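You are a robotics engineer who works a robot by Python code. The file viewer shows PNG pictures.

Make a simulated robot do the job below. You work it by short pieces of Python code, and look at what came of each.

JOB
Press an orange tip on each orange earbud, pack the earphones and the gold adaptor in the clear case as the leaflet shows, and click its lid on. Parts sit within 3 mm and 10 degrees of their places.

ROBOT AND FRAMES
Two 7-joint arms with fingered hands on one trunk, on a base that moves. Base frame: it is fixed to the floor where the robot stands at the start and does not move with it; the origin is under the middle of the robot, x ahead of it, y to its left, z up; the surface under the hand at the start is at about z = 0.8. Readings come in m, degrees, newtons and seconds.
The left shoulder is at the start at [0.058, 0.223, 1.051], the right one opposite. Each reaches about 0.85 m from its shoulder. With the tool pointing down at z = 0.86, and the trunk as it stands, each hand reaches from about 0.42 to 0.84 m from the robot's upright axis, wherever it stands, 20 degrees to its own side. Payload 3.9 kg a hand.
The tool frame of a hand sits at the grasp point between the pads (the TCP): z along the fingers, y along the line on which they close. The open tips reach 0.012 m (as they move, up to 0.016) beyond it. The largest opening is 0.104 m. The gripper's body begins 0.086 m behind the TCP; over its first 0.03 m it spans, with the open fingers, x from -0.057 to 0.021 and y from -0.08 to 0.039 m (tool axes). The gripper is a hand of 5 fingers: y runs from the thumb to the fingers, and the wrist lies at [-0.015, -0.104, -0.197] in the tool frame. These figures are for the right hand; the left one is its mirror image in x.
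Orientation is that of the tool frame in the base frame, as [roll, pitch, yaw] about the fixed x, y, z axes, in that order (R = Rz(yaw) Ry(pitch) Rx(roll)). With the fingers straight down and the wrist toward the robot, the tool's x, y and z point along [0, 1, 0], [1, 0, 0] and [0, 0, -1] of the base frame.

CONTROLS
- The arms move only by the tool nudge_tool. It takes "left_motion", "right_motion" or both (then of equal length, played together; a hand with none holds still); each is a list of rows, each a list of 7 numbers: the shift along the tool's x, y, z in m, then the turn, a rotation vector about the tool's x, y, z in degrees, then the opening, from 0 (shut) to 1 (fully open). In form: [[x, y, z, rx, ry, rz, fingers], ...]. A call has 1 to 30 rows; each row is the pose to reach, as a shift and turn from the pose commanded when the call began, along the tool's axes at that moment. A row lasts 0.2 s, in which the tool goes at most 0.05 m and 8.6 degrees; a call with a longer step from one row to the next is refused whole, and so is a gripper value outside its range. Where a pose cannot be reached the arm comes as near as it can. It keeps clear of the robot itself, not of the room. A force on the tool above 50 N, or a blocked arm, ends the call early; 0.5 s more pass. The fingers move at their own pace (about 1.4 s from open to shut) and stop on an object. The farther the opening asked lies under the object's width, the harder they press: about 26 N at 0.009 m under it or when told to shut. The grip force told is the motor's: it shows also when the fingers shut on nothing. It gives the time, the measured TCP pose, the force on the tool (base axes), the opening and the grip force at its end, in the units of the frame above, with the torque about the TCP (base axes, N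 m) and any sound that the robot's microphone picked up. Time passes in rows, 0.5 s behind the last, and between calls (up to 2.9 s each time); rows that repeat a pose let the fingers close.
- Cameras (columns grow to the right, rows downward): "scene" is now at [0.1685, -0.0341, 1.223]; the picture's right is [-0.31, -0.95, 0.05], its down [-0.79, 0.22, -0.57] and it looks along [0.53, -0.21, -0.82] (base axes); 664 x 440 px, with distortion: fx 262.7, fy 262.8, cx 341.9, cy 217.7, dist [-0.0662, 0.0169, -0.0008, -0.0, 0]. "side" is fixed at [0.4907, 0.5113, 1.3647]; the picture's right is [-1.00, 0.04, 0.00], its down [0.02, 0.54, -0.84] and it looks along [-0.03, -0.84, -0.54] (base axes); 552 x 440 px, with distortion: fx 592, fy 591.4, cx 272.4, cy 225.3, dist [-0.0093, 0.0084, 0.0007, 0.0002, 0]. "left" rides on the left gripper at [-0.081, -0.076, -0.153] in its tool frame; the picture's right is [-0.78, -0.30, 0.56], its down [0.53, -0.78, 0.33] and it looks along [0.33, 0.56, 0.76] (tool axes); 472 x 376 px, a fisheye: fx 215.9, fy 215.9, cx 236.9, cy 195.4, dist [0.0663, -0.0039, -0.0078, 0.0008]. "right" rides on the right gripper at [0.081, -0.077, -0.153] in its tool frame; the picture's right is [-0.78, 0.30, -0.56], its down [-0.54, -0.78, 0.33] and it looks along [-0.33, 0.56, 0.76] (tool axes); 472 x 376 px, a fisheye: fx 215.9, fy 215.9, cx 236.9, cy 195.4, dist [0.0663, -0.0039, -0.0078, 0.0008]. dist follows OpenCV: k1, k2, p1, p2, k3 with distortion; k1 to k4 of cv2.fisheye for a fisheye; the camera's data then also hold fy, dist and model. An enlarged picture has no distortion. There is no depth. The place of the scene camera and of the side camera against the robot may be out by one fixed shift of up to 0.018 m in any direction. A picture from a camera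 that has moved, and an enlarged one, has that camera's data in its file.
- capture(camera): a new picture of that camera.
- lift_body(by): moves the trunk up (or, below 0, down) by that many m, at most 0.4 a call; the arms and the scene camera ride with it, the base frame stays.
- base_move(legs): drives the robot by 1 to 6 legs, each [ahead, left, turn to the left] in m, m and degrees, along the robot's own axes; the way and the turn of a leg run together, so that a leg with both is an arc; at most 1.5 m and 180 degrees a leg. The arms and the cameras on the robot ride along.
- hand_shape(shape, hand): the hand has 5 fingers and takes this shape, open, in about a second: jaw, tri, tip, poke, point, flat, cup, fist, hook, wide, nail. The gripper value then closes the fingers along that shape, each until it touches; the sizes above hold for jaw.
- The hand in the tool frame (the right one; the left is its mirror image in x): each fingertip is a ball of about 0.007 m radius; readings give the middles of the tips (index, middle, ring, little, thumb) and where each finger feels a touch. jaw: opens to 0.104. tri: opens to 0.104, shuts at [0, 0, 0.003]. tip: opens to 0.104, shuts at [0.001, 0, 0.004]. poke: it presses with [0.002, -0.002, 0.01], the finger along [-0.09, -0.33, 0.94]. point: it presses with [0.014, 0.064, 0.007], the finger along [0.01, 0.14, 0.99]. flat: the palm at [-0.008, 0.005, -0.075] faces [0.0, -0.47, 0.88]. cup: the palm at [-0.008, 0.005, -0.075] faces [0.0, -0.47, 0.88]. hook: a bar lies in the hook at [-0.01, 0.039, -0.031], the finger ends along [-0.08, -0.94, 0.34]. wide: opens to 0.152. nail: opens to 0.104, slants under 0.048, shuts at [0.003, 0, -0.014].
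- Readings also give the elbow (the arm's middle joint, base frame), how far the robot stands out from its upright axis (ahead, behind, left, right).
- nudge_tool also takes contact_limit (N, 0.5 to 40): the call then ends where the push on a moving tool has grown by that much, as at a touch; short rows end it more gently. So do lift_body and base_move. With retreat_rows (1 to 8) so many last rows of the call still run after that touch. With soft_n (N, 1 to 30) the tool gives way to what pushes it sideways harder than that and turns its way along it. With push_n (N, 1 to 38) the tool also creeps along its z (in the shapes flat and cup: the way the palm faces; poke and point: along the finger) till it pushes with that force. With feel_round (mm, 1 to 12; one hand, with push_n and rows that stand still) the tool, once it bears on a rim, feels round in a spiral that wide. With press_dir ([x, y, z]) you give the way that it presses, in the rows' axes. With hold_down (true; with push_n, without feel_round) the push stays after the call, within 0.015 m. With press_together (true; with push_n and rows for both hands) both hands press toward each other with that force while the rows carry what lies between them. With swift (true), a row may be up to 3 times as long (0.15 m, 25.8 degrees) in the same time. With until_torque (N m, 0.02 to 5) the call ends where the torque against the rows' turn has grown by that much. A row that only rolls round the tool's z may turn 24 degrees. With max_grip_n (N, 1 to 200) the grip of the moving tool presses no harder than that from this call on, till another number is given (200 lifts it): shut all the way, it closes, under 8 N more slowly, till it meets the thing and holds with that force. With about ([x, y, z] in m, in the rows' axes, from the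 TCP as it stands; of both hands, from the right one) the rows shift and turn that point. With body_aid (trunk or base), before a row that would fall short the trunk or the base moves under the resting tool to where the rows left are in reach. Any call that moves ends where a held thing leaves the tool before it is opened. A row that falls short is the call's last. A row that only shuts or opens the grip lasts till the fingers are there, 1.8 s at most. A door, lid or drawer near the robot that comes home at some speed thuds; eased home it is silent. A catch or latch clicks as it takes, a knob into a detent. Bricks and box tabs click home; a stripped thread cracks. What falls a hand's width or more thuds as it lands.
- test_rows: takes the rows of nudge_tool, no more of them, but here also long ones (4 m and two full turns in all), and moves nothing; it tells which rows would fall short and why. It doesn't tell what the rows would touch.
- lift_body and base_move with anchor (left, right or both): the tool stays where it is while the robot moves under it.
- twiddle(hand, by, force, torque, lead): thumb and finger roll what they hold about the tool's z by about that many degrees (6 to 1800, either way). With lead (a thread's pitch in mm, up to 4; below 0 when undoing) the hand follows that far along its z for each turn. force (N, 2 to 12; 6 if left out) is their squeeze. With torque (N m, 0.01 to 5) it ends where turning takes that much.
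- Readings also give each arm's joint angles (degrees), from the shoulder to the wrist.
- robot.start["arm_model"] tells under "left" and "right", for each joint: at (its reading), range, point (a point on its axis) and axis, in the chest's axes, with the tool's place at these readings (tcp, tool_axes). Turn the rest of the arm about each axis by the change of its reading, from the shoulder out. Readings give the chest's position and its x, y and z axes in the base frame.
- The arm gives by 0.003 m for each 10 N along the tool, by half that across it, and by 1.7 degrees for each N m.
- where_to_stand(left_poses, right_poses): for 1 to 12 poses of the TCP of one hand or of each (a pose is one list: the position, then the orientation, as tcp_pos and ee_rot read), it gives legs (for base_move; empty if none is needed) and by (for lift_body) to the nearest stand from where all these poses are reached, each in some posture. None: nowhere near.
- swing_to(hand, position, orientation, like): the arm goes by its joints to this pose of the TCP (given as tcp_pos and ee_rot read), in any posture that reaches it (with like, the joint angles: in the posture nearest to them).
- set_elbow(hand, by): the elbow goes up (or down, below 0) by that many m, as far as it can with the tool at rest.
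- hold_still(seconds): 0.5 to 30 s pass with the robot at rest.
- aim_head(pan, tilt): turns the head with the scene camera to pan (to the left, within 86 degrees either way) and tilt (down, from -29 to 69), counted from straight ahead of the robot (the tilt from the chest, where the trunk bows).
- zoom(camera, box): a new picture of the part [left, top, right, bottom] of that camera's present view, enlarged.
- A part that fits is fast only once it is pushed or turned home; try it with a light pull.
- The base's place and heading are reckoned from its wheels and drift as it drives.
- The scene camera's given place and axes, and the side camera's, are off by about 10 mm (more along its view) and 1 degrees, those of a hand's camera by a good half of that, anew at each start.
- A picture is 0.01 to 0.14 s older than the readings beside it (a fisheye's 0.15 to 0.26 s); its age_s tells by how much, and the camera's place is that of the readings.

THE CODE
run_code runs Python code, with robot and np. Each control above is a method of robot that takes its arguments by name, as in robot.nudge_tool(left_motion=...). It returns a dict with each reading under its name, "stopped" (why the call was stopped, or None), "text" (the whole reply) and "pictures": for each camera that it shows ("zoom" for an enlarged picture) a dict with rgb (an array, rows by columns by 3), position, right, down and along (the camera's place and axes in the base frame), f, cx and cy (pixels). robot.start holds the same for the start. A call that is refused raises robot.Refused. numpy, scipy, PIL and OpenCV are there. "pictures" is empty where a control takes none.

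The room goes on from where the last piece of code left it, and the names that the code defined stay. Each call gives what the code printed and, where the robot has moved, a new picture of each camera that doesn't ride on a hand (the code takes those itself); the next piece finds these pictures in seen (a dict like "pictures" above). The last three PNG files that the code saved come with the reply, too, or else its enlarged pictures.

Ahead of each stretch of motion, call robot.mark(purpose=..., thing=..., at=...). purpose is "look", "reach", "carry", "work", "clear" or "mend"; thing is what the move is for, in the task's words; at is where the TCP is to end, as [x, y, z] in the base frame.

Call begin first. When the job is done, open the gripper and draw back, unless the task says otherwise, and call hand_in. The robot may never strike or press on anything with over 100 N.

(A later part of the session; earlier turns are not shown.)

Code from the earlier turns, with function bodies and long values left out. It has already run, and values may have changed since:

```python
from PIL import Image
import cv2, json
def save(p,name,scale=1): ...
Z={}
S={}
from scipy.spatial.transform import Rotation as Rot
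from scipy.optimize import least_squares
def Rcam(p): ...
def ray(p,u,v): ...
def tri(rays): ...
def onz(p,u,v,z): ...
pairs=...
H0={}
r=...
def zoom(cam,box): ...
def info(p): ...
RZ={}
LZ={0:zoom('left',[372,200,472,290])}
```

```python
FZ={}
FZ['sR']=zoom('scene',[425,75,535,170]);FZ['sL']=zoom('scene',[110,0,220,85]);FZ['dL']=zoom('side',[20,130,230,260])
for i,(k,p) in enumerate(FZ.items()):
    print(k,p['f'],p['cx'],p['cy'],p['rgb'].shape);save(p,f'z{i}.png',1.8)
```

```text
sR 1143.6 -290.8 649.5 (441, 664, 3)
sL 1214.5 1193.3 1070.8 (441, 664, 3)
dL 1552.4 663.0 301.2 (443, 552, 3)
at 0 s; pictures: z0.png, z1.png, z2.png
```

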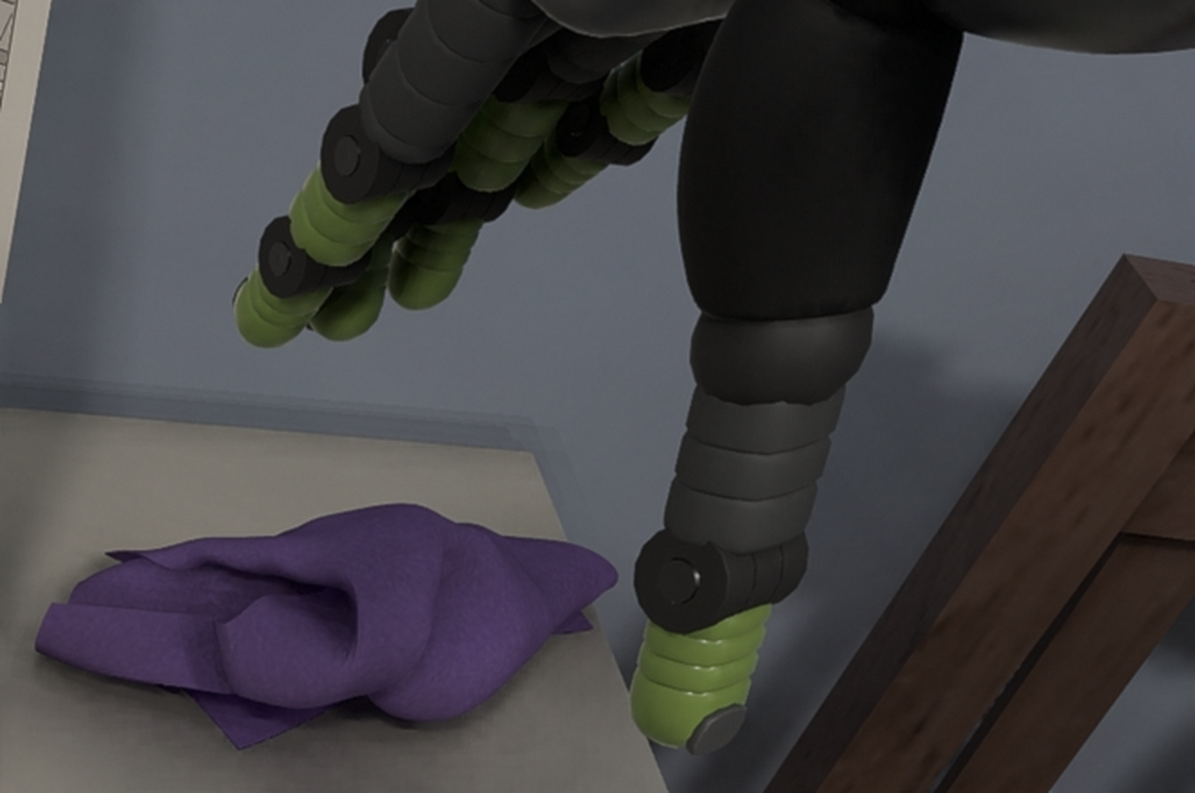

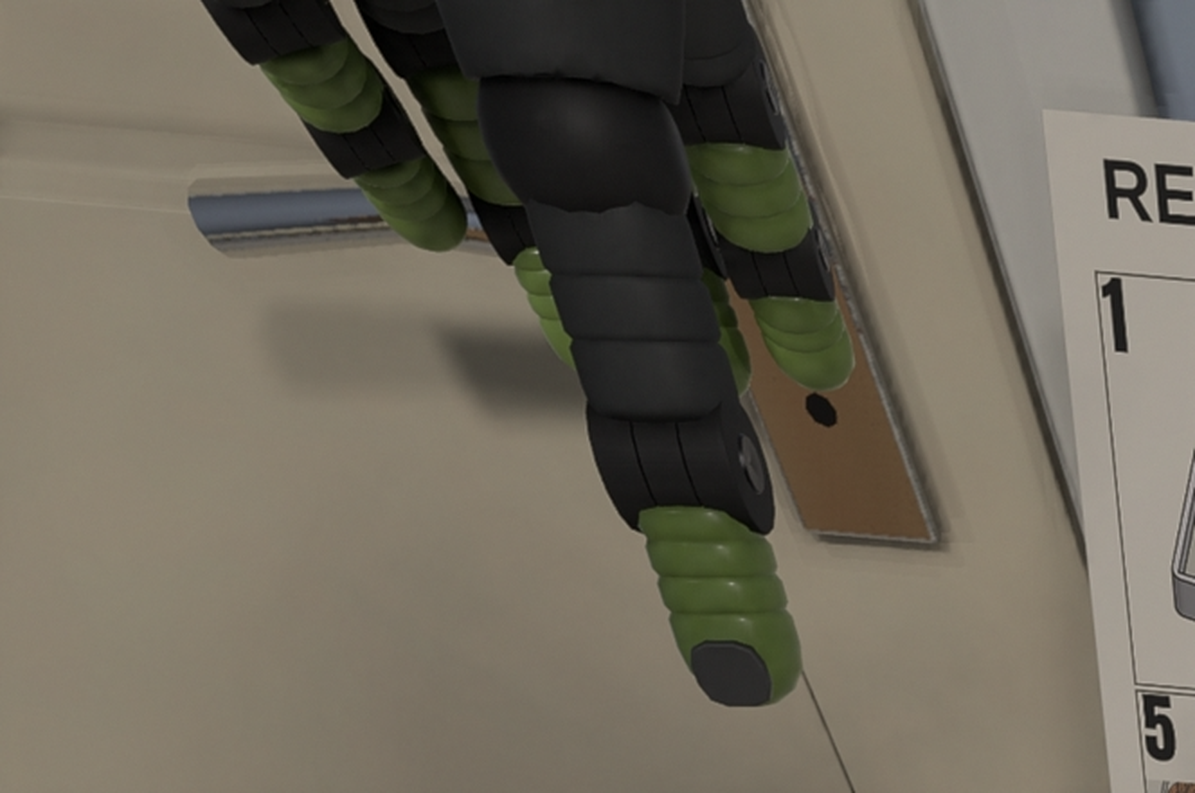

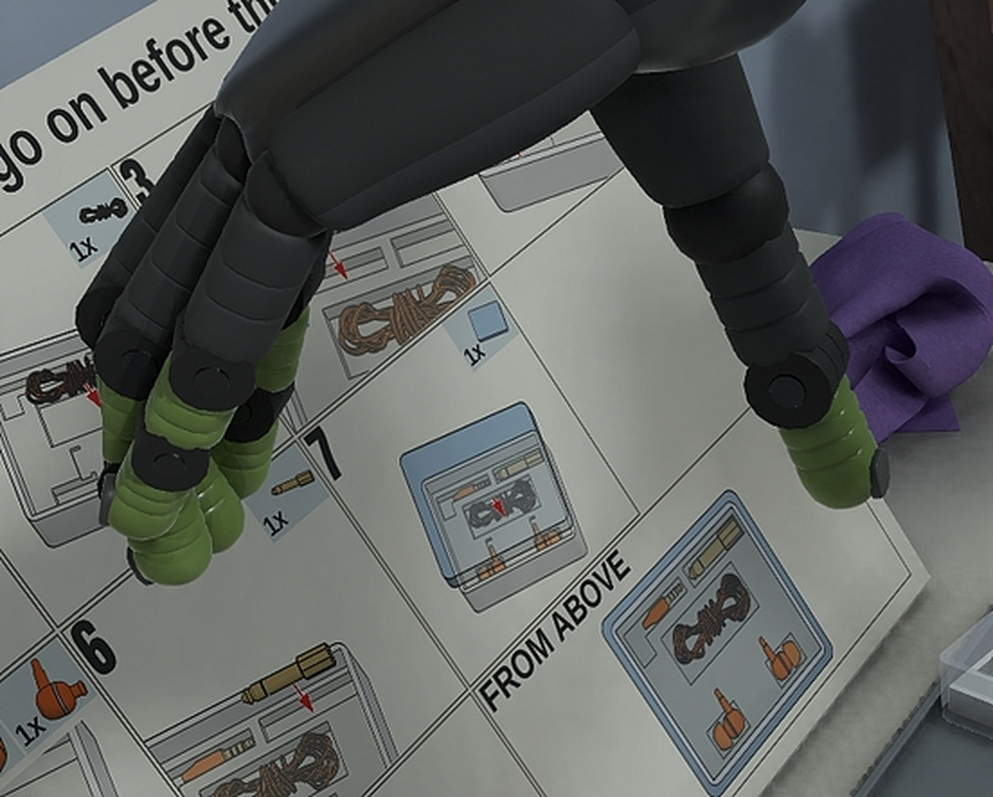

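```python
FZ['rR']=zoom('right',[170,150,330,310]);FZ['lL']=zoom('left',[140,160,300,320]);FZ['dR']=zoom('side',[310,50,400,130])
for i,k in enumerate(['rR','lL','dR']):
    p=FZ[k];print(k,p['f'],p['cx'],p['cy'],p['rgb'].shape);save(p,f'z{i}.png',2)
```

```text
rR 561.8 194.0 127.7 (472, 472, 3)
lL 551.0 289.9 97.4 (472, 472, 3)
dR 3263.8 -180.1 968.8 (443, 552, 3)
at 0 s; pictures: z0.png, z1.png, z2.png
```

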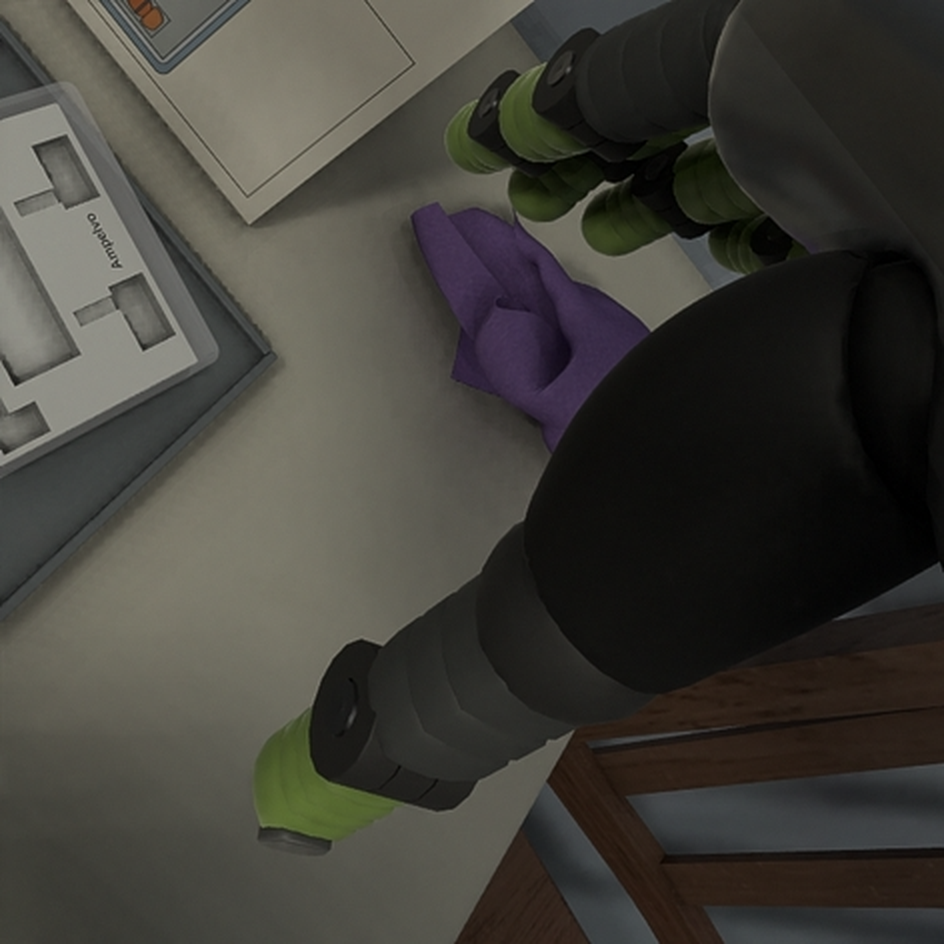

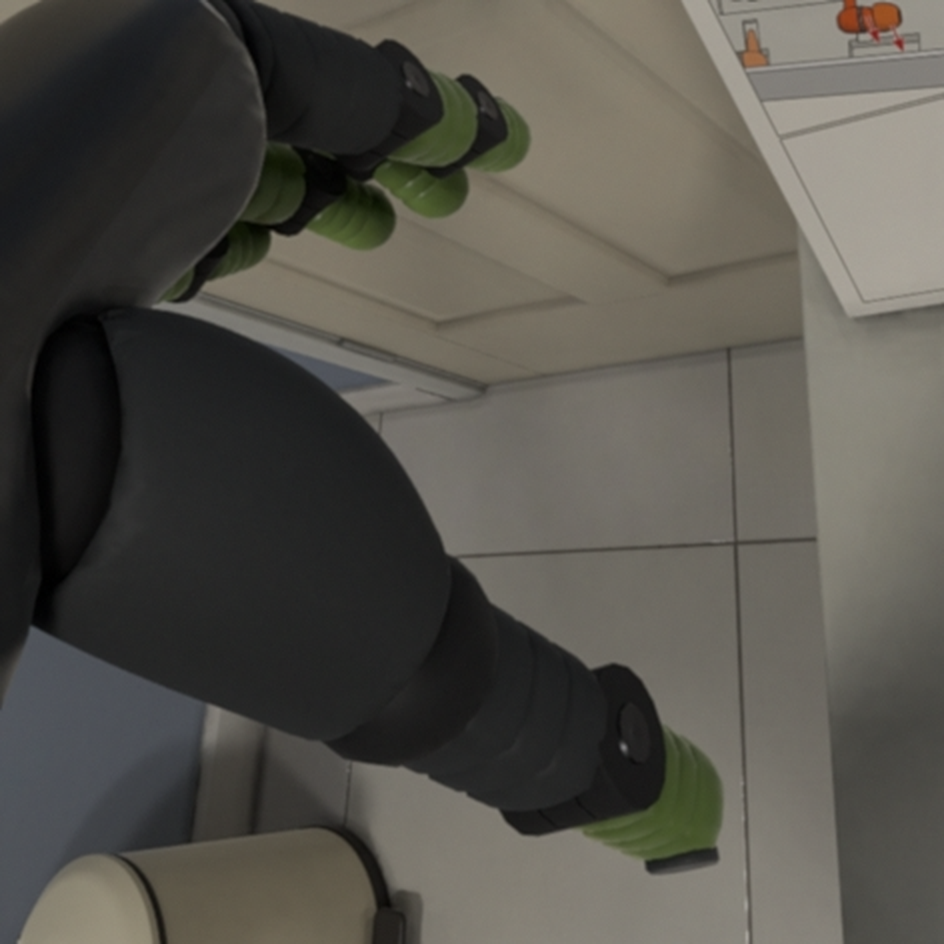

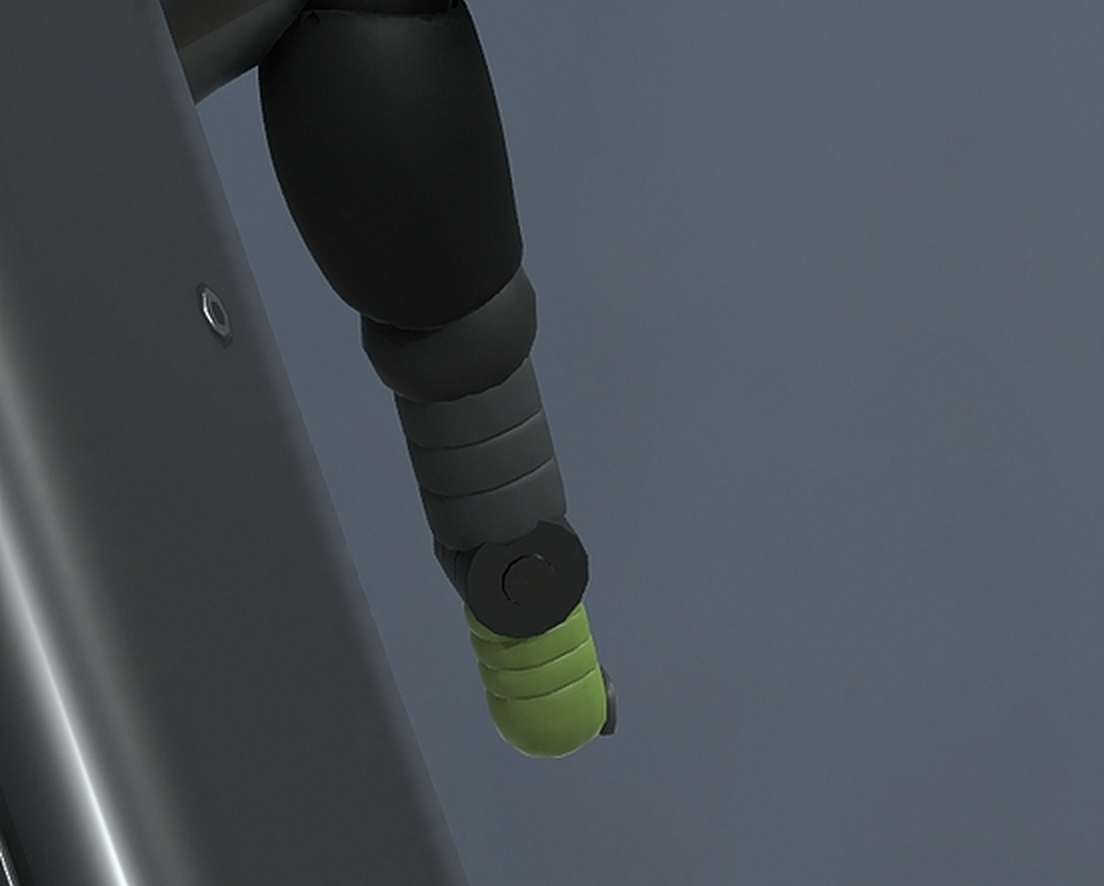

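```python
st0=robot.start
def Rof(rot): return Rot.from_euler('xyz',rot,degrees=True).as_matrix()
def tipsW(r,h):
    return np.array(r[h+'_tcp_pos'])+(Rof(r[h+'_ee_rot'])@np.array(r[h+'_fingertips']).T).T
CAL={c:np.zeros(6) for c in ['scene','side','left','right']}
def cpose(p,cam,cal=None):
    c=(cal or CAL)[cam];R=Rcam(p);U,_,Vt=np.linalg.svd(R);R=U@Vt
    return np.array(p['position'])+R@c[:3],R@Rot.from_rotvec(c[3:]).as_matrix()
OBS=[];KNOWN={}
def meta(p): return {k:p[k] for k in ('position','right','down','along','f','cx','cy')}
def add(cam,p,s,pts,sig=1.5):
    for k,(u,v) in pts.items():
        OBS.append((cam,meta(p),k,(u+.5)/s-.5,(v+.5)/s-.5,sig/s))
for h in ['left','right']:
    T=tipsW(st0,h)
    for i,n in enumerate(['i','m','r','l','t']): KNOWN[h[0]+n+'0']=T[i]
add('scene',FZ['sR'],1.8,{'rt0':(688,697),'ri0':(270,312),'rm0':(345,305),'rr0':(424,275)},6)
add('scene',FZ['sL'],1.8,{'lt0':(737,648),'li0':(812,349),'ll0':(427,213)},6)
add('side',FZ['dL'],1.8,{'lt0':(836,468),'lr0':(170,546),'ll0':(145,508)},5)
add('side',FZ['dR'],2,{'rt0':(548,700)},6)
add('right',FZ['rR'],2,{'rt0':(305,790),'ri0':(479,138),'rm0':(544,187),'rr0':(616,221)},5)
add('left',FZ['lL'],2,{'lt0':(668,808),'li0':(494,136),'lm0':(434,183),'lr0':(360,214)},5)
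add('scene',Z[1],1.5,{'tipA':(656,108),'tipB':(245,237),'adap_top':(177,301),'plugtip':(654,239),'budLstem':(526,406),'budRstem':(769,431),'plugrear':(473,220)},2.5)
add('side',S[1],1.8,{'tipA':(169,193),'tipB':(224,573),'adap_top':(544,447),'plugtip':(348,257),'budLstem':(586,394),'budRstem':(697,214),'plugrear':(248,399)},2.5)
add('right',RZ[1],2,{'tipA':(794,492),'tipB':(435,307),'adap_top':(187,257),'plugtip':(701,552),'budLstem':(465,557),'budRstem':(591,711),'plugrear':(609,437),'ad_farL':(817,776),'hk_nearL':(872,838)},2.5)
add('left',LZ[0],2,{'tipA':(355,297),'tipB':(133,427),'adap_top':(174,566),'plugtip':(393,379),'budLstem':(376,521),'budRstem':(580,527),'plugrear':(261,382),'in_farL':(686,197),'hk_farL':(842,329),'hk_nearL':(867,421),'bL_farL':(758,208),'bL_nearL':(770,254),'bL_farR':(919,211),'bL_nearR':(934,259)},2.5)
add('scene',Z[2],1.5,{'in_farL':(250,117),'in_farR':(802,248),'hk_farL':(316,281),'hk_farR':(666,365),'hk_nearL':(289,377),'hk_nearR':(646,466),
 'bL_farL':(311,142),'bL_farR':(442,172),'bL_nearL':(296,192),'bL_nearR':(429,224),'bR_farL':(603,211),'bR_farR':(736,243),'bR_nearL':(591,264),'bR_nearR':(727,296),
 'ad_farL':(181,371),'ad_farR':(444,436),'ad_nearL':(168,412),'ad_nearR':(435,478),'pl_farL':(470,450),'pl_nearL':(463,481),'pl_nearR':(739,549),'pl_farR':(749,478),'pl_k1':(687,464),'pl_k2':(681,501),
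 'sL_l':(367,273),'sL_r':(396,280),'sR_l':(594,328),'sR_r':(624,335)},1.5)
add('side',S[2],1.8,{'in_farR':(558,113),'hk_farL':(444,477),'hk_farR':(696,254),'hk_nearL':(594,536),'bL_farL':(201,428),'bL_farR':(306,341),'bL_nearR':(389,372),'bL_nearL':(287,461),
 'bR_farL':(430,236),'bR_farR':(526,156),'bR_nearR':(607,184),'ad_farL':(547,615),'ad_farR':(737,439),'ad_nearR':(798,462),'pl_farL':(766,423),'sL_r':(471,418),'sL_l':(451,436),'sR_r':(637,272),'sR_l':(618,289)},1.5)
add('right',RZ[0],2,{'in_farL':(520,156),'in_farR':(776,625),'hk_farL':(396,306),'hk_farR':(563,613),'hk_nearL':(269,349),'hk_nearR':(444,671),'bL_farL':(537,213),'bL_farR':(598,325),'bL_nearL':(474,234),'bL_nearR':(536,349),
 'bR_farL':(674,465),'bR_farR':(736,578),'bR_nearL':(614,491),'bR_nearR':(677,607),'ad_farL':(195,267),'ad_farR':(324,504),'ad_nearL':(143,283),'ad_nearR':(274,525),'pl_farL':(330,534),'pl_nearL':(290,550),'pl_nearR':(425,797),'pl_farR':(508,752),'pl_k1':(480,699),'pl_k2':(427,724),
 'sL_l':(441,337),'sL_r':(455,363),'sR_l':(550,537),'sR_r':(564,563)},1.5)
FLAT=[('in_','hk_','bL_','bR_','ad_','pl_','sL_','sR_')]
def cray(cam,p,u,v,s=1,cal=None):
    o,R=cpose(p,cam,cal);u=(u+.5)/s-.5;v=(v+.5)/s-.5
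    d=R@np.array([(u-p['cx'])/p['f'],(v-p['cy'])/p['f'],1.]);return o,d/np.linalg.norm(d)
def proj(cam,p,X,s=1,cal=None):
    o,R=cpose(p,cam,cal);x=(np.atleast_2d(X)-o)@R
    uv=np.c_[x[:,0]/x[:,2]*p['f']+p['cx'],x[:,1]/x[:,2]*p['f']+p['cy']]
    return (uv+.5)*s-.5
PT={}
def BA(verbose=True):
    global CAL,PT
    cams=list(CAL)
    cnt={}
    for o in OBS: cnt.setdefault(o[2],[]).append(o)
    names=[k for k in cnt if len(cnt[k])>1 or k in KNOWN]
    X0=[KNOWN[k] if k in KNOWN else tri([cray(o[0],o[1],o[3],o[4]) for o in cnt[k]])[0] for k in names]
    idx={k:i for i,k in enumerate(names)}
    ob=[o for o in OBS if o[2] in idx]
    ci=np.array([cams.index(o[0]) for o in ob]);pi=np.array([idx[o[2]] for o in ob])
    P=np.array([o[1]['position'] for o in ob]);RR=np.array([Rot.from_matrix(Rcam(o[1])).as_matrix() for o in ob])
    xn=np.array([[(o[3]-o[1]['cx'])/o[1]['f'],(o[4]-o[1]['cy'])/o[1]['f']] for o in ob]);w=np.array([o[1]['f']/o[5] for o in ob])
    kn=[idx[k] for k in names if k in KNOWN];KX=np.array([KNOWN[k] for k in names if k in KNOWN])
    fl=[[idx[k] for k in names if k.startswith(g)] for g in FLAT]
    pr=np.array([[.014]*3+[.017]*3 if not c.startswith(('left','right')) else [.005]*3+[.01]*3 for c in cams])
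    n=6*len(cams)
    def res(x,parts=False):
        c=x[:n].reshape(-1,6);X=x[n:].reshape(-1,3)
        Rc=Rot.from_rotvec(c[:,3:]).as_matrix()
        y=np.einsum('nji,nj->ni',RR,X[pi]-P)-c[ci,:3]
        y=np.einsum('nji,nj->ni',Rc[ci],y)
        e=(y[:,:2]/y[:,2:]-xn)*w[:,None]
        if parts: return e
        return np.concatenate([e.ravel(),((X[kn]-KX)/.0007).ravel(),(c/pr).ravel()]+[(X[f,2]-X[f,2].mean())/.0002 for f in fl])
    x0=np.concatenate([np.array([CAL[c] for c in cams]).ravel(),np.array(X0).ravel()])
    s=least_squares(res,x0,loss='soft_l1',f_scale=1.5,x_scale=0.01)
    CAL={c:s.x[6*i:6*i+6] for i,c in enumerate(cams)};PT={k:s.x[n:].reshape(-1,3)[i] for k,i in idx.items()}
    e=res(s.x,True)
    if verbose:
        cov=np.linalg.inv(s.jac.T@s.jac);sd=np.sqrt(np.diag(cov))
        for i,c in enumerate(cams): print(c,CAL[c][:3]*1e3,np.degrees(CAL[c][3:]),'sd',np.round(sd[6*i:6*i+3]*1e3,1))
        print('rms',np.sqrt((e**2).mean()))
        for o,ee in zip(ob,e):
            if np.abs(ee).max()>2.5: print(' out',o[0],o[2],ee)
BA()
for k,v in PT.items(): print(k,v, (v-KNOWN[k])*1e3 if k in KNOWN else '')
```

```text
scene [ 12.2021  -7.586  -17.5676] [1.1756 0.0889 0.06  ] sd [2.2 1.5 1. ]
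side [-1.3512 -6.0701 11.2058] [-0.3193 -0.1986 -0.3134] sd [2.4 1.6 2.2]
left [ 7.4123 -1.5763  4.2688] [-0.0273 -0.3909 -0.2382] sd [1.1 1.2 1.6]
right [-4.0942  7.072   0.6043] [-0.538  -0.1055  0.3895] sd [1.1 1.3 1.2]
rms 0.5999794889630251
 out left adap_top [5.9795 2.4726]
rt0 [ 0.3432 -0.3207  1.0275] [-0.6547 -0.2837 -0.1309]
ri0 [ 0.4608 -0.3146  1.0261] [0.4084 0.4436 0.0393]
rm0 [ 0.4618 -0.3319  1.025 ] [0.116  0.0097 0.0359]
rr0 [ 0.4623 -0.3481  1.0289] [ 0.1204 -0.0394  0.1189]
lt0 [0.5442 0.0401 1.0838] [0.0206 0.3039 0.4681]
li0 [0.6605 0.0333 1.083 ] [0.2172 0.2042 0.1562]
ll0 [0.6601 0.0829 1.1045] [-0.08   -0.0879 -0.5277]
lr0 [0.6635 0.0679 1.0859] [ 0.0184 -0.4218  0.1135]
lm0 [0.6629 0.0511 1.0815] [-0.1648  0.0072 -0.1415]
tipA [ 0.5567 -0.1736  0.8176] 
tipB [ 0.5449 -0.0929  0.8177] 
adap_top [ 0.5014 -0.0752  0.8544] 
plugtip [ 0.5307 -0.1656  0.8116] 
budLstem [ 0.4962 -0.1318  0.8143] 
budRstem [ 0.4797 -0.171   0.8142] 
plugrear [ 0.5438 -0.1348  0.8119] 
ad_farL [ 0.4911 -0.2168  0.8203] 
hk_nearL [ 0.4846 -0.2347  0.8202] 
in_farL [ 0.5476 -0.2523  0.8202] 
hk_farL [ 0.505  -0.2484  0.8203] 
bL_farL [ 0.5385 -0.2609  0.8202] 
bL_nearL [ 0.5267 -0.253   0.8202] 
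bL_farR [ 0.5245 -0.2818  0.8202] 
bL_nearR [ 0.5127 -0.274   0.8202] 
in_farR [ 0.4884 -0.3397  0.8203] 
hk_farR [ 0.4689 -0.3021  0.8202] 
hk_nearR [ 0.4485 -0.2885  0.8202] 
bR_farL [ 0.5071 -0.3075  0.8202] 
bR_farR [ 0.4931 -0.3284  0.8202] 
bR_nearL [ 0.4954 -0.2996  0.8202] 
bR_nearR [ 0.4814 -0.3206  0.8202] 
ad_farR [ 0.4645 -0.2564  0.8202] 
ad_nearL [ 0.4833 -0.2114  0.8201] 
ad_nearR [ 0.4564 -0.2512  0.8201] 
pl_farL [ 0.4604 -0.2598  0.8202] 
pl_nearL [ 0.4542 -0.2557  0.8202] 
pl_nearR [ 0.4272 -0.2961  0.8202] 
pl_farR [ 0.4411 -0.3051  0.8202] 
pl_k1 [ 0.4471 -0.2961  0.8202] 
pl_k2 [ 0.4389 -0.2906  0.8203] 
sL_l [ 0.5041 -0.2581  0.8203] 
sL_r [ 0.5013 -0.2626  0.8202] 
sR_l [ 0.4805 -0.2933  0.8203] 
sR_r [ 0.4776 -0.2979  0.8202]
at 0 s; pictures: none, as the robot has not moved
```

```python
def unit(v): v=np.array(v,float);return v/np.linalg.norm(v)
def T2(*a): 
    X,e=tri([cray(*x) for x in a]);return X
def T2e(*a): 
    X,e=tri([cray(*x) for x in a]);return X,np.round(np.array(e)*1e3,2)
def OZ(cam,p,u,v,s,z):
    o,d=cray(cam,p,u,v,s);return o+d*(z-o[2])/d[2]
def caseframe():
    eb=unit((PT['bL_farL']-PT['bR_farR'])+(PT['ad_nearL']-PT['pl_nearR'])+(PT['hk_farL']-PT['hk_farR']));eb[2]=0
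    ea=np.array([eb[1],-eb[0],0]);O=(PT['hk_farL']+PT['hk_farR']+PT['hk_nearL']+PT['hk_nearR'])/4
    return O,np.array([ea,eb,[0,0,1]]).T
CO,CR=caseframe();print(CO,np.degrees(np.arctan2(CR[1,0],CR[0,0])))
def cf(X): return (np.array(X)-CO)@CR*1e3
for k,v in PT.items():
    if k.startswith(FLAT[0]): print(k,np.round(cf(v),1))
print('insert nearL top',cf(OZ('side',S[2],622,652,1.8,CO[2])),cf(OZ('scene',Z[2],156,419,1.5,CO[2])))
def vert(cam,p,u,v,s,XY):
    o,d=cray(cam,p,u,v,s);t=((np.array(XY[:2])-o[:2])@d[:2])/(d[:2]@d[:2]);return (o+d*t)
print('insert bottom',cf(vert('side',S[2],622,710,1.8,OZ('side',S[2],622,652,1.8,CO[2]))))
print('wall top inner farR',cf(vert('side',S[2],556,44,1.8,PT['in_farR'])))
print('hank pocket floor',cf(vert('side',S[2],696,288,1.8,PT['hk_farR'])))
print('bud pocket floor',cf(vert('side',S[2],526,189,1.8,PT['bR_farR'])),cf(vert('side',S[2],307,374,1.8,PT['bL_farR'])))
print('stem floor',cf(vert('side',S[2],378,395,1.8,OZ('side',S[2],379,381,1.8,CO[2]))))
print('adaptor floor',cf(vert('side',S[2],738,474,1.8,PT['ad_farR'])))
print('tray', T2e(('scene',Z[1],200,484,1.5),('side',S[1],550,714,1.8)))
for k,a in {'budL':[('scene',Z[1],500,485,1.5),('side',S[1],692,433,1.8),('right',RZ[1],378,579,2),('left',LZ[0],388,578,2)],
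 'budR':[('scene',Z[1],772,513,1.5),('side',S[1],811,236,1.8),('right',RZ[1],524,752,2),('left',LZ[0],622,593,2)],
 'nozL':[('scene',Z[1],431,478,1.5),('side',S[1],660,487,1.8),('right',RZ[1],340,534,2),('left',LZ[0],334,574,2)],
 'nozR':[('scene',Z[1],842,519,1.5),('right',RZ[1],559,797,2),('left',LZ[0],690,598,2)],
 'hank':[('scene',Z[1],657,320,1.5),('side',S[1],495,255,1.8),('right',RZ[1],622,597,2),('left',LZ[0],446,444,2)]}.items(): print(k,T2e(*a))
```

```text
[ 0.4767 -0.2684  0.8202] -33.71465154705965
ad_farL [-16.7  50.9   0. ]
hk_nearL [-12.2  32.4  -0. ]
in_farL [50.  52.8 -0.1]
hk_farL [12.4 32.3  0. ]
bL_farL [47.2 40.6 -0. ]
bL_nearL [33.  40.5  0. ]
bL_farR [47.1 15.4 -0. ]
bL_nearR [33.  15.3 -0.1]
in_farR [ 49.3 -52.9   0. ]
hk_farR [ 12.2 -32.4  -0. ]
hk_nearR [-12.4 -32.4  -0. ]
bR_farL [ 47.  -15.7  -0. ]
bR_farR [ 46.9 -40.9  -0.1]
bR_nearL [ 32.9 -15.6  -0. ]
bR_nearR [ 32.8 -40.9  -0. ]
ad_farR [-16.8   3.2  -0. ]
ad_nearL [-26.2  51.1  -0.1]
ad_nearR [-26.5   3.   -0.1]
pl_farL [-18.4  -2.    0. ]
pl_nearL [-25.8  -1.9  -0. ]
pl_nearR [-25.8 -50.5  -0. ]
pl_farR [ -9.3 -50.3  -0. ]
pl_k1 [ -9.3 -39.5  -0.1]
pl_k2 [-19.2 -39.4   0.1]
sL_l [17.  23.8  0.1]
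sL_r [17.2 18.4 -0.1]
sR_l [ 16.9 -18.6   0.1]
sR_r [ 17. -24.  -0.]
insert nearL top [-29.2914  52.1571   0.    ] [-29.0842  52.7441   0.    ]
insert bottom [-29.2469  52.1858  -9.6855]
wall top inner farR [ 49.4117 -52.7971  12.1636]
hank pocket floor [ 12.2303 -32.3802  -5.9891]
bud pocket floor [ 47.0598 -40.7438  -5.8742] [47.1857 15.4135 -5.7336]
stem floor [33.0522 18.1553 -2.3889]
adaptor floor [-16.9273   3.128   -5.9582]
tray (array([ 0.5011, -0.0748,  0.8075]), array([0.48, 0.48]))
budL (array([ 0.4814, -0.1233,  0.8141]), array([0.2 , 0.17, 0.19, 0.45]))
budR (array([ 0.4632, -0.1663,  0.8138]), array([0.02, 0.37, 0.27, 0.51]))
nozL (array([ 0.4861, -0.1123,  0.814 ]), array([0.15, 0.04, 0.29, 0.41]))
nozR (array([ 0.4581, -0.1773,  0.8146]), array([0.06, 0.05, 0.03]))
hank (array([ 0.5088, -0.1605,  0.8151]), array([1.01, 0.57, 1.19, 1.11]))
at 0 s; pictures: none, as the robot has not moved
```

```python
def ortho(cam,p,O,R,ra,rb,res=0.2,grid=10,gain=1.0):
    # picture: up = +a, left = +b ; ra, rb in mm
    a=np.arange(ra[1],ra[0],-res);b=np.arange(rb[1],rb[0],-res)
    B,A=np.meshgrid(b,a);X=np.array(O)+(A.reshape(-1,1)*R[:,0]+B.reshape(-1,1)*R[:,1])*1e-3
    uv=proj(cam,p,X).astype(np.float32).reshape(len(a),len(b),2)
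    im=cv2.remap(p['rgb'],uv[...,0],uv[...,1],cv2.INTER_CUBIC)
    im=np.clip(im.astype(float)*gain,0,255).astype(np.uint8)
    if grid:
        ov=im.copy()
        for g in np.arange(np.ceil(ra[0]/grid)*grid,ra[1],grid):
            y=int(round((ra[1]-g)/res));cv2.line(ov,(0,y),(im.shape[1],y),(0,255,255),1);cv2.putText(im,'%g'%g,(2,y-2),0,.4,(255,255,0),1);cv2.putText(ov,'%g'%g,(2,y-2),0,.4,(255,255,0),1)
        for g in np.arange(np.ceil(rb[0]/grid)*grid,rb[1],grid):
            x=int(round((rb[1]-g)/res));cv2.line(ov,(x,0),(x,im.shape[0]),(0,255,255),1);cv2.putText(im,'%g'%g,(x+2,12),0,.4,(255,255,0),1);cv2.putText(ov,'%g'%g,(x+2,12),0,.4,(255,255,0),1)
        im=cv2.addWeighted(im,.78,ov,.22,0)
    return im
def wr(name,im): Image.fromarray(im).save(name)
def Rz(d): return Rot.from_euler('z',d,degrees=True).as_matrix()
LD={'scene':zoom('scene',[285,208,360,285]),'right':zoom('right',[12,138,112,235]),'side':zoom('side',[262,285,335,350])}
for i,(c,p) in enumerate(LD.items()): 
    im=np.clip(p['rgb']*1.6,0,255).astype(np.uint8);save({'rgb':im},f'z{i}.png',2)
```

```text
at 0 s; pictures: z0.png, z1.png, z2.png
```

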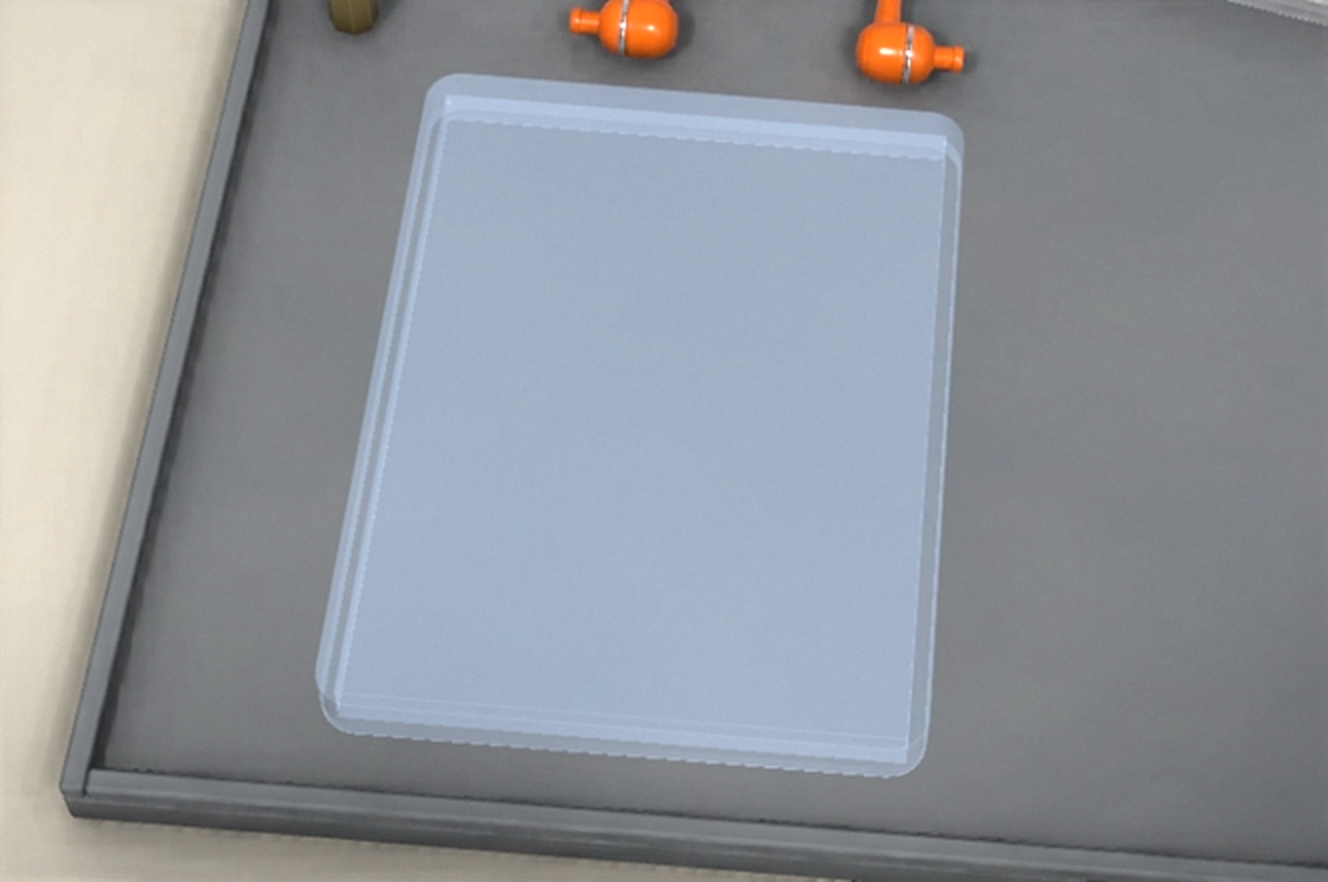

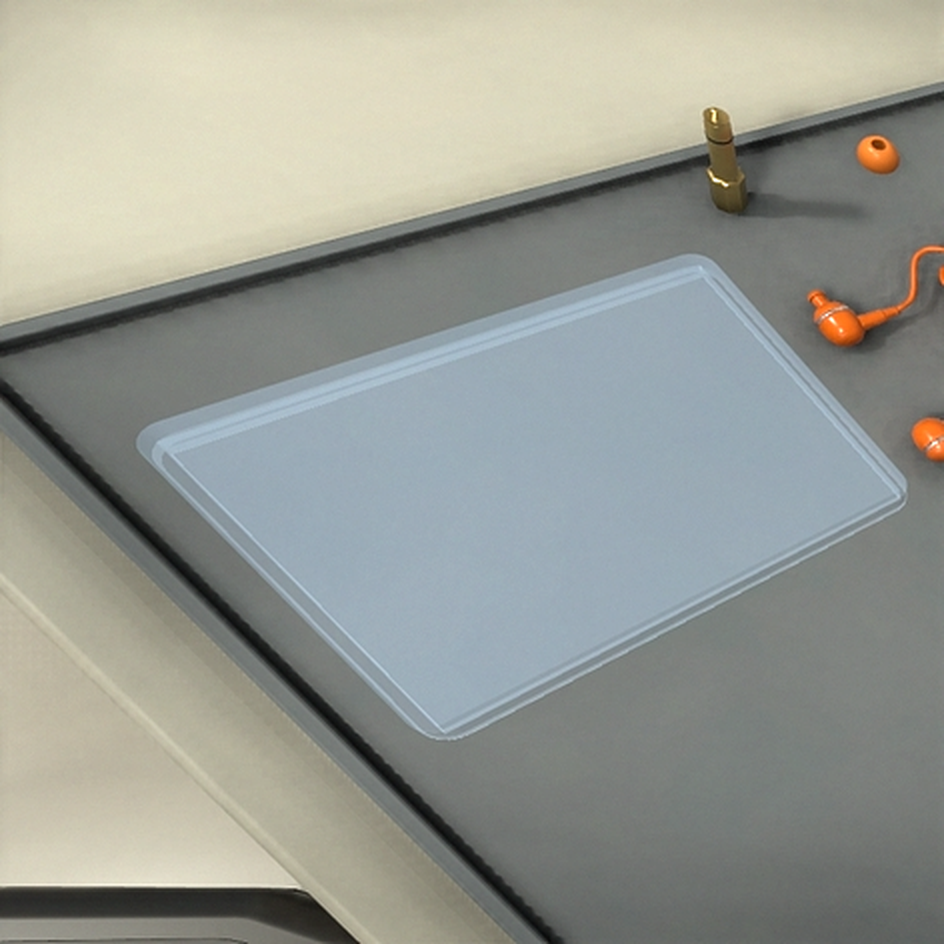

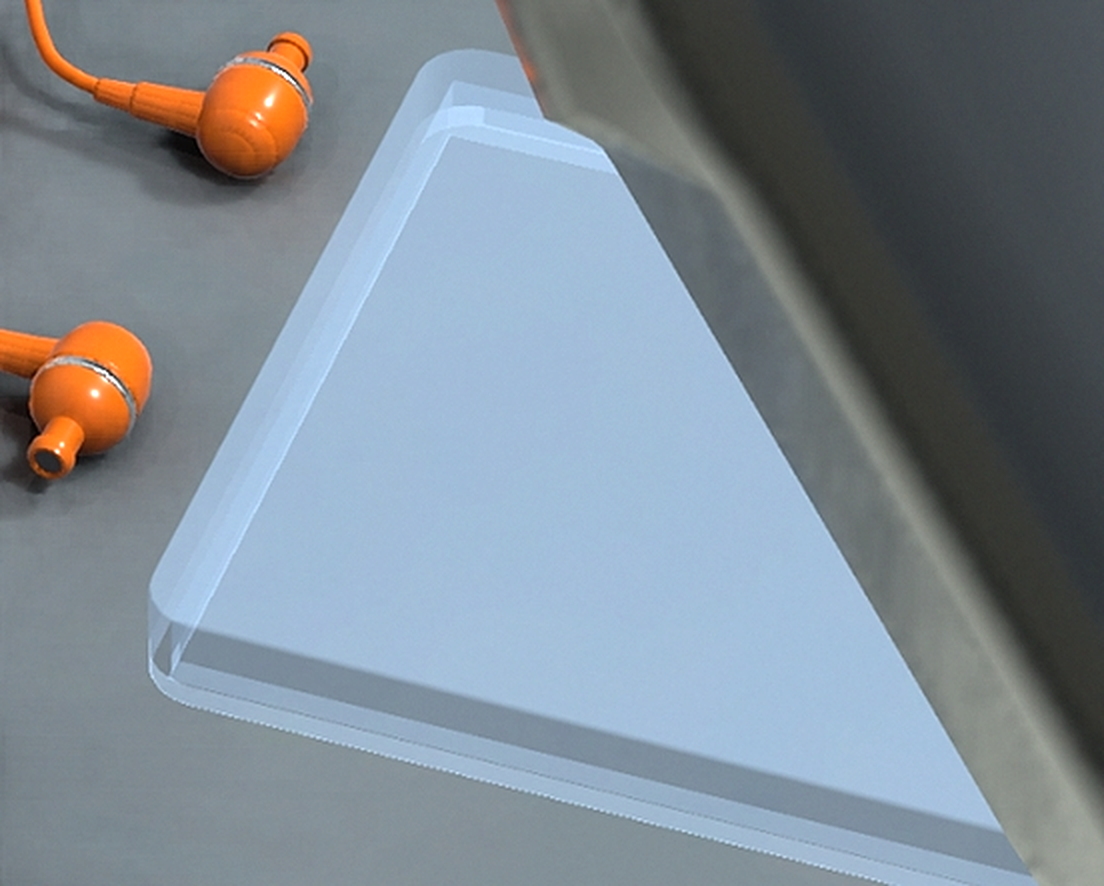

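```python
TR=Rz(-23.);TZ=0.808
TO=np.array([0.4723,-0.1448,0.814])
a=ortho('scene',Z[1],TO,TR,(-25,105),(-45,90),.15,gain=1.4);wr('z0.png',a)
a=ortho('scene',LD['scene'],TO*[1,1,0]+[0,0,0.817],TR,(-145,0),(-55,70),.16,gain=1.4);wr('z1.png',a)
a=ortho('right',LD['right'],TO*[1,1,0]+[0,0,0.817],TR,(-145,0),(-55,70),.16,gain=1.4);wr('z2.png',a)
p=OZ('side',LD['side'],149,668,2,TZ);print(vert('side',LD['side'],149,598,2,p))
```

```text
[ 0.4764 -0.0886  0.8173]
at 0 s; pictures: z0.png, z1.png, z2.png
```

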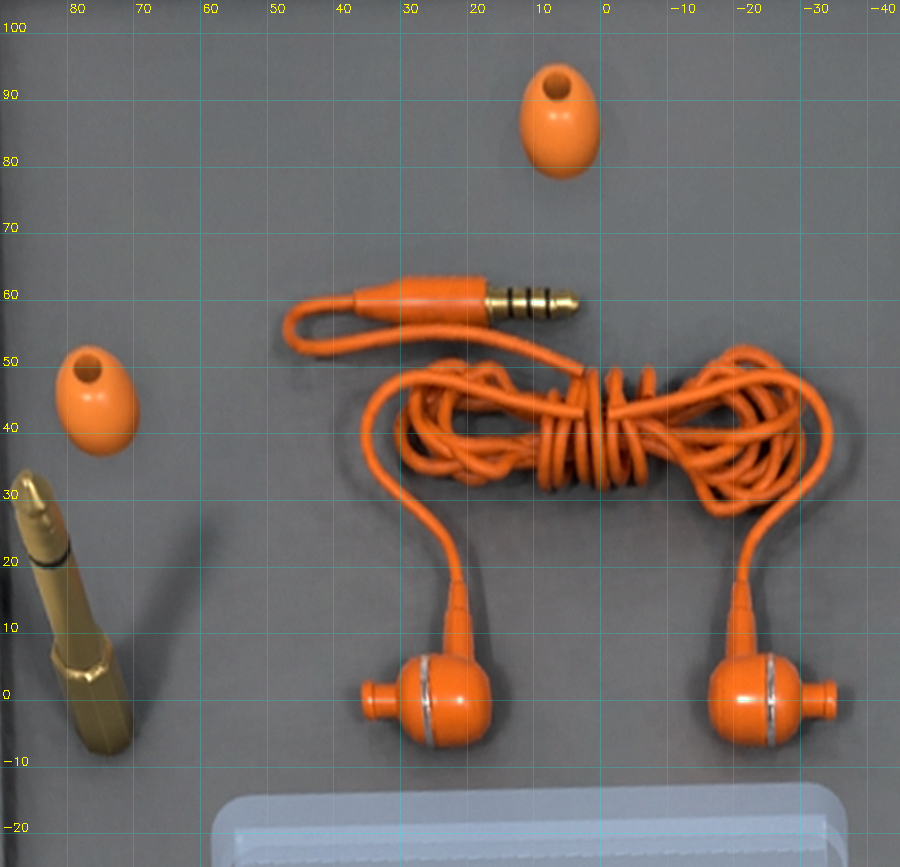

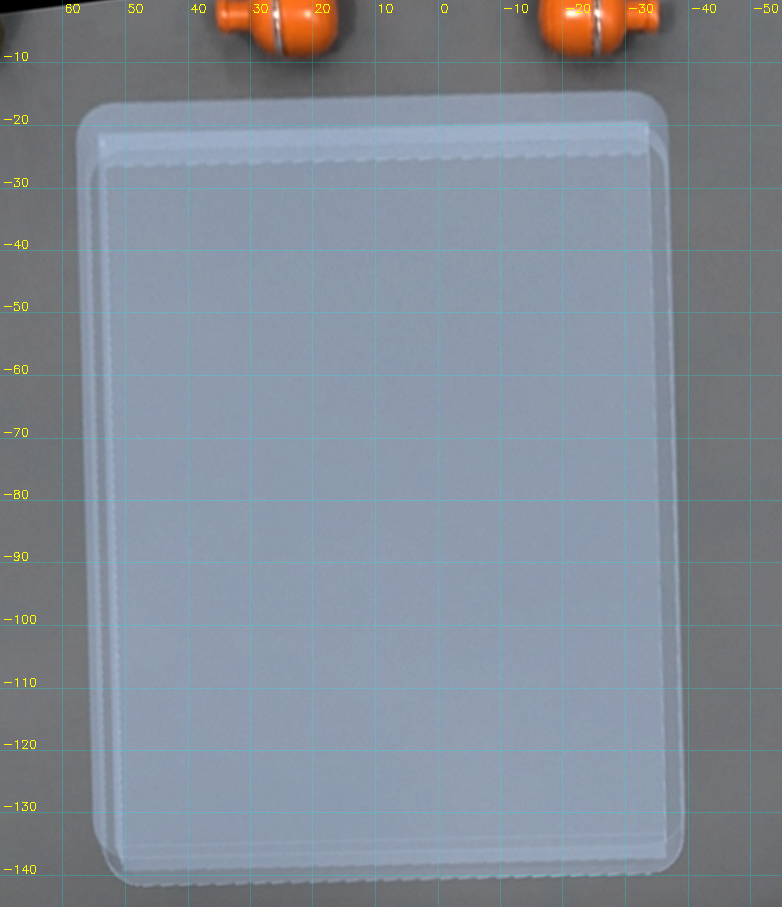

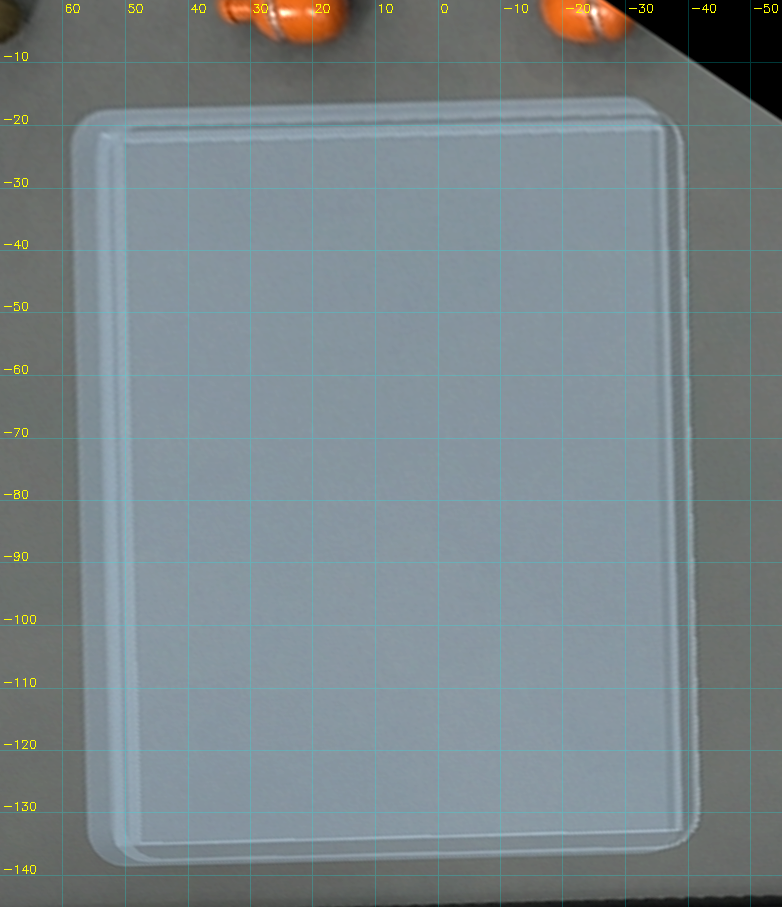

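```python
AM=robot.start['arm_model']
def rodr(ax,th):
    x,y,z=ax;K=np.array([[0,-z,y],[z,0,-x],[-y,x,0]]);return np.eye(3)+np.sin(th)*K+(1-np.cos(th))*K@K
def fk(h,q,st,links=False):
    m=AM[h];R=np.eye(3);t=np.zeros(3);pts=[];axs=[]
    for i in range(7):
        p=np.array(m['point'][i]);ax=unit(m['axis'][i]);pts.append(R@p+t);axs.append(R@ax)
        Ri=rodr(ax,np.radians(q[i]-m['at'][i]));t=t+R@(p-Ri@p);R=R@Ri
    C=np.array(st['chest axes']).T;c=np.array(st['chest position'])
    P=C@(R@np.array(m['tcp'])+t)+c;Rt=C@R@np.array(m['tool_axes']).T
    if links: return P,Rt,np.array([C@p+c for p in pts]),np.array([C@a for a in axs])
    return P,Rt
def ik(h,P,R,q0,st,wq=0.002):
    rg=np.array(AM[h]['range']);mid=rg.mean(1);hw=(rg[:,1]-rg[:,0])/2
    def f(q):
        p,r=fk(h,q,st);return np.r_[(p-P)*10,Rot.from_matrix(r@R.T).as_rotvec()*2,wq*(q-q0)/50,0.01*((q-mid)/hw)**5]
    s=least_squares(f,np.clip(q0,rg[:,0]+.01,rg[:,1]-.01),bounds=(rg[:,0],rg[:,1]),max_nfev=60)
    e=f(s.x);return s.x,np.linalg.norm(e[:3])*100,np.degrees(np.linalg.norm(e[3:6])/2),np.minimum(s.x-rg[:,0],rg[:,1]-s.x).min()
R0=np.array([[0,1,0],[1,0,0],[0,0,-1.]]).T
def Rx(d): return Rot.from_euler('x',d,degrees=True).as_matrix()
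def Ry(d): return Rot.from_euler('y',d,degrees=True).as_matrix()
def ori(head,side=0,pitch=0):
    # head: heading of tool y; side>0: fingers point to the left of the heading; pitch>0: fingers point ahead
    return Rz(head)@Rx(side)@Ry(-pitch)@R0
def eul(R): return Rot.from_matrix(R).as_euler('xyz',degrees=True)
print(ori(0,30)[:,2],ori(0,0,30)[:,2])
for h in ['left','right']: print(fk(h,st0[h+'_joint angles'],st0)[0],st0[h+'_tcp_pos'])
def chk(h,P,R,st=st0,q0=None,name=''):
    q,ep,er,mg=ik(h,np.array(P),R,np.array(st[h+'_joint angles'] if q0 is None else q0),st)
    el=fk(h,q,st,True)[2][3]
    print(f'{name:10s}{h:6s}',np.round(q).astype(int),f'err {ep:.1f}mm {er:.1f}deg margin {mg:.0f} elbow',np.round(el,2));return q
budR=np.array([0.4632,-0.1663,0.814]);budL=np.array([0.4814,-0.1233,0.814]);hank=TO+TR@[0.040,0,0.001]
chk('left',budR,ori(-23,0,8),name='budR');chk('left',budR+[0,0,.03],ori(-23,-45,8),name='V')
chk('right',PT['tipA'],ori(-23,0),name='tipA');chk('right',PT['tipA'],ori(10,0),name='tipA');chk('right',budR+[0,0,.04],ori(-23,45,0),name='V')
chk('right',budL,ori(-23,0,8),name='budL');chk('left',PT['tipB'],ori(-23,0),name='tipB')
q=None
for hd in [-23,20,60,100,146]: q=chk('right',hank*(146-hd)/169+CO*(hd+23)/169,ori(hd),q0=q,name='hank%d'%hd)
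q=None
for hd in [-23,-60,-100,-150,-203]: q=chk('left',hank,ori(hd),q0=q,name='hank%d'%hd)
```

```text
[ 0.     0.5   -0.866] [ 0.5    0.    -0.866]
[0.6013 0.0425 1.0863] [0.6033, 0.04, 1.0855]
[ 0.4004 -0.3183  1.0298] [0.4029, -0.3207, 1.029]
budR      left   [ 86  -1 -87  99  33 -84  77] err 0.0mm 0.0deg margin 22 elbow [0.38 0.2  0.97]
V         left   [ 53   9 -53 107  35 -61  65] err 0.0mm 0.0deg margin 32 elbow [0.29 0.26 0.82]
tipA      right  [-60 146  57 107  61 -70 105] err 0.0mm 0.0deg margin 1 elbow [ 0.33 -0.39  1.14]
tipA      right  [-54 140  49 109  62 -43  74] err 0.0mm 0.0deg margin 7 elbow [ 0.3  -0.42  1.15]
V         right  [-50 116  38 138  15 -44 151] err 0.0mm 0.0deg margin 6 elbow [ 0.2  -0.51  1.11]
budL      right  [-66 147  64 126  49 -87 122] err 9.2mm 2.9deg margin 0 elbow [ 0.34 -0.39  1.11]
tipB      left   [ 80   7 -72  89  40 -82  52] err 0.0mm 0.0deg margin 30 elbow [0.37 0.24 0.94]
hank-23   right  [-59 146  57 117  59 -75 113] err 0.0mm 0.0deg margin 1 elbow [ 0.32 -0.39  1.14]
hank20    right  [-47 133  41 119  59 -37  68] err 0.0mm 0.0deg margin 14 elbow [ 0.26 -0.46  1.16]
hank60    right  [-40 135  25 107 -30  22 127] err 0.0mm 0.0deg margin 12 elbow [ 0.25 -0.45  1.19]
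hank100   right  [-51 134  37  89 -24  57  85] err 0.0mm 0.0deg margin 13 elbow [ 0.27 -0.45  1.15]
hank146   right  [-59 142  45  75 -33  87  51] err 0.0mm 0.0deg margin 5 elbow [ 0.31 -0.41  1.13]
hank-23   left   [ 87  -2 -83  85  44 -79  64] err 0.0mm 0.0deg margin 21 elbow [0.38 0.19 0.98]
hank-60   left   [ 88   4 -81  82  66 -61  19] err 0.0mm 0.0deg margin 27 elbow [0.38 0.23 0.98]
hank-100  left   [ 88  -2 -78  61  99 -67 -43] err 0.0mm 0.0deg margin 21 elbow [0.38 0.19 0.99]
hank-150  left   [  96  -23  -90   18  123  -96 -107] err 9.7mm 3.1deg margin 0 elbow [0.35 0.08 1.03]
hank-203  left   [  97  -23  -90   30  107 -109 -147] err 37.6mm 11.7deg margin 0 elbow [0.35 0.08 1.04]
at 0 s; pictures: none, as the robot has not moved
```

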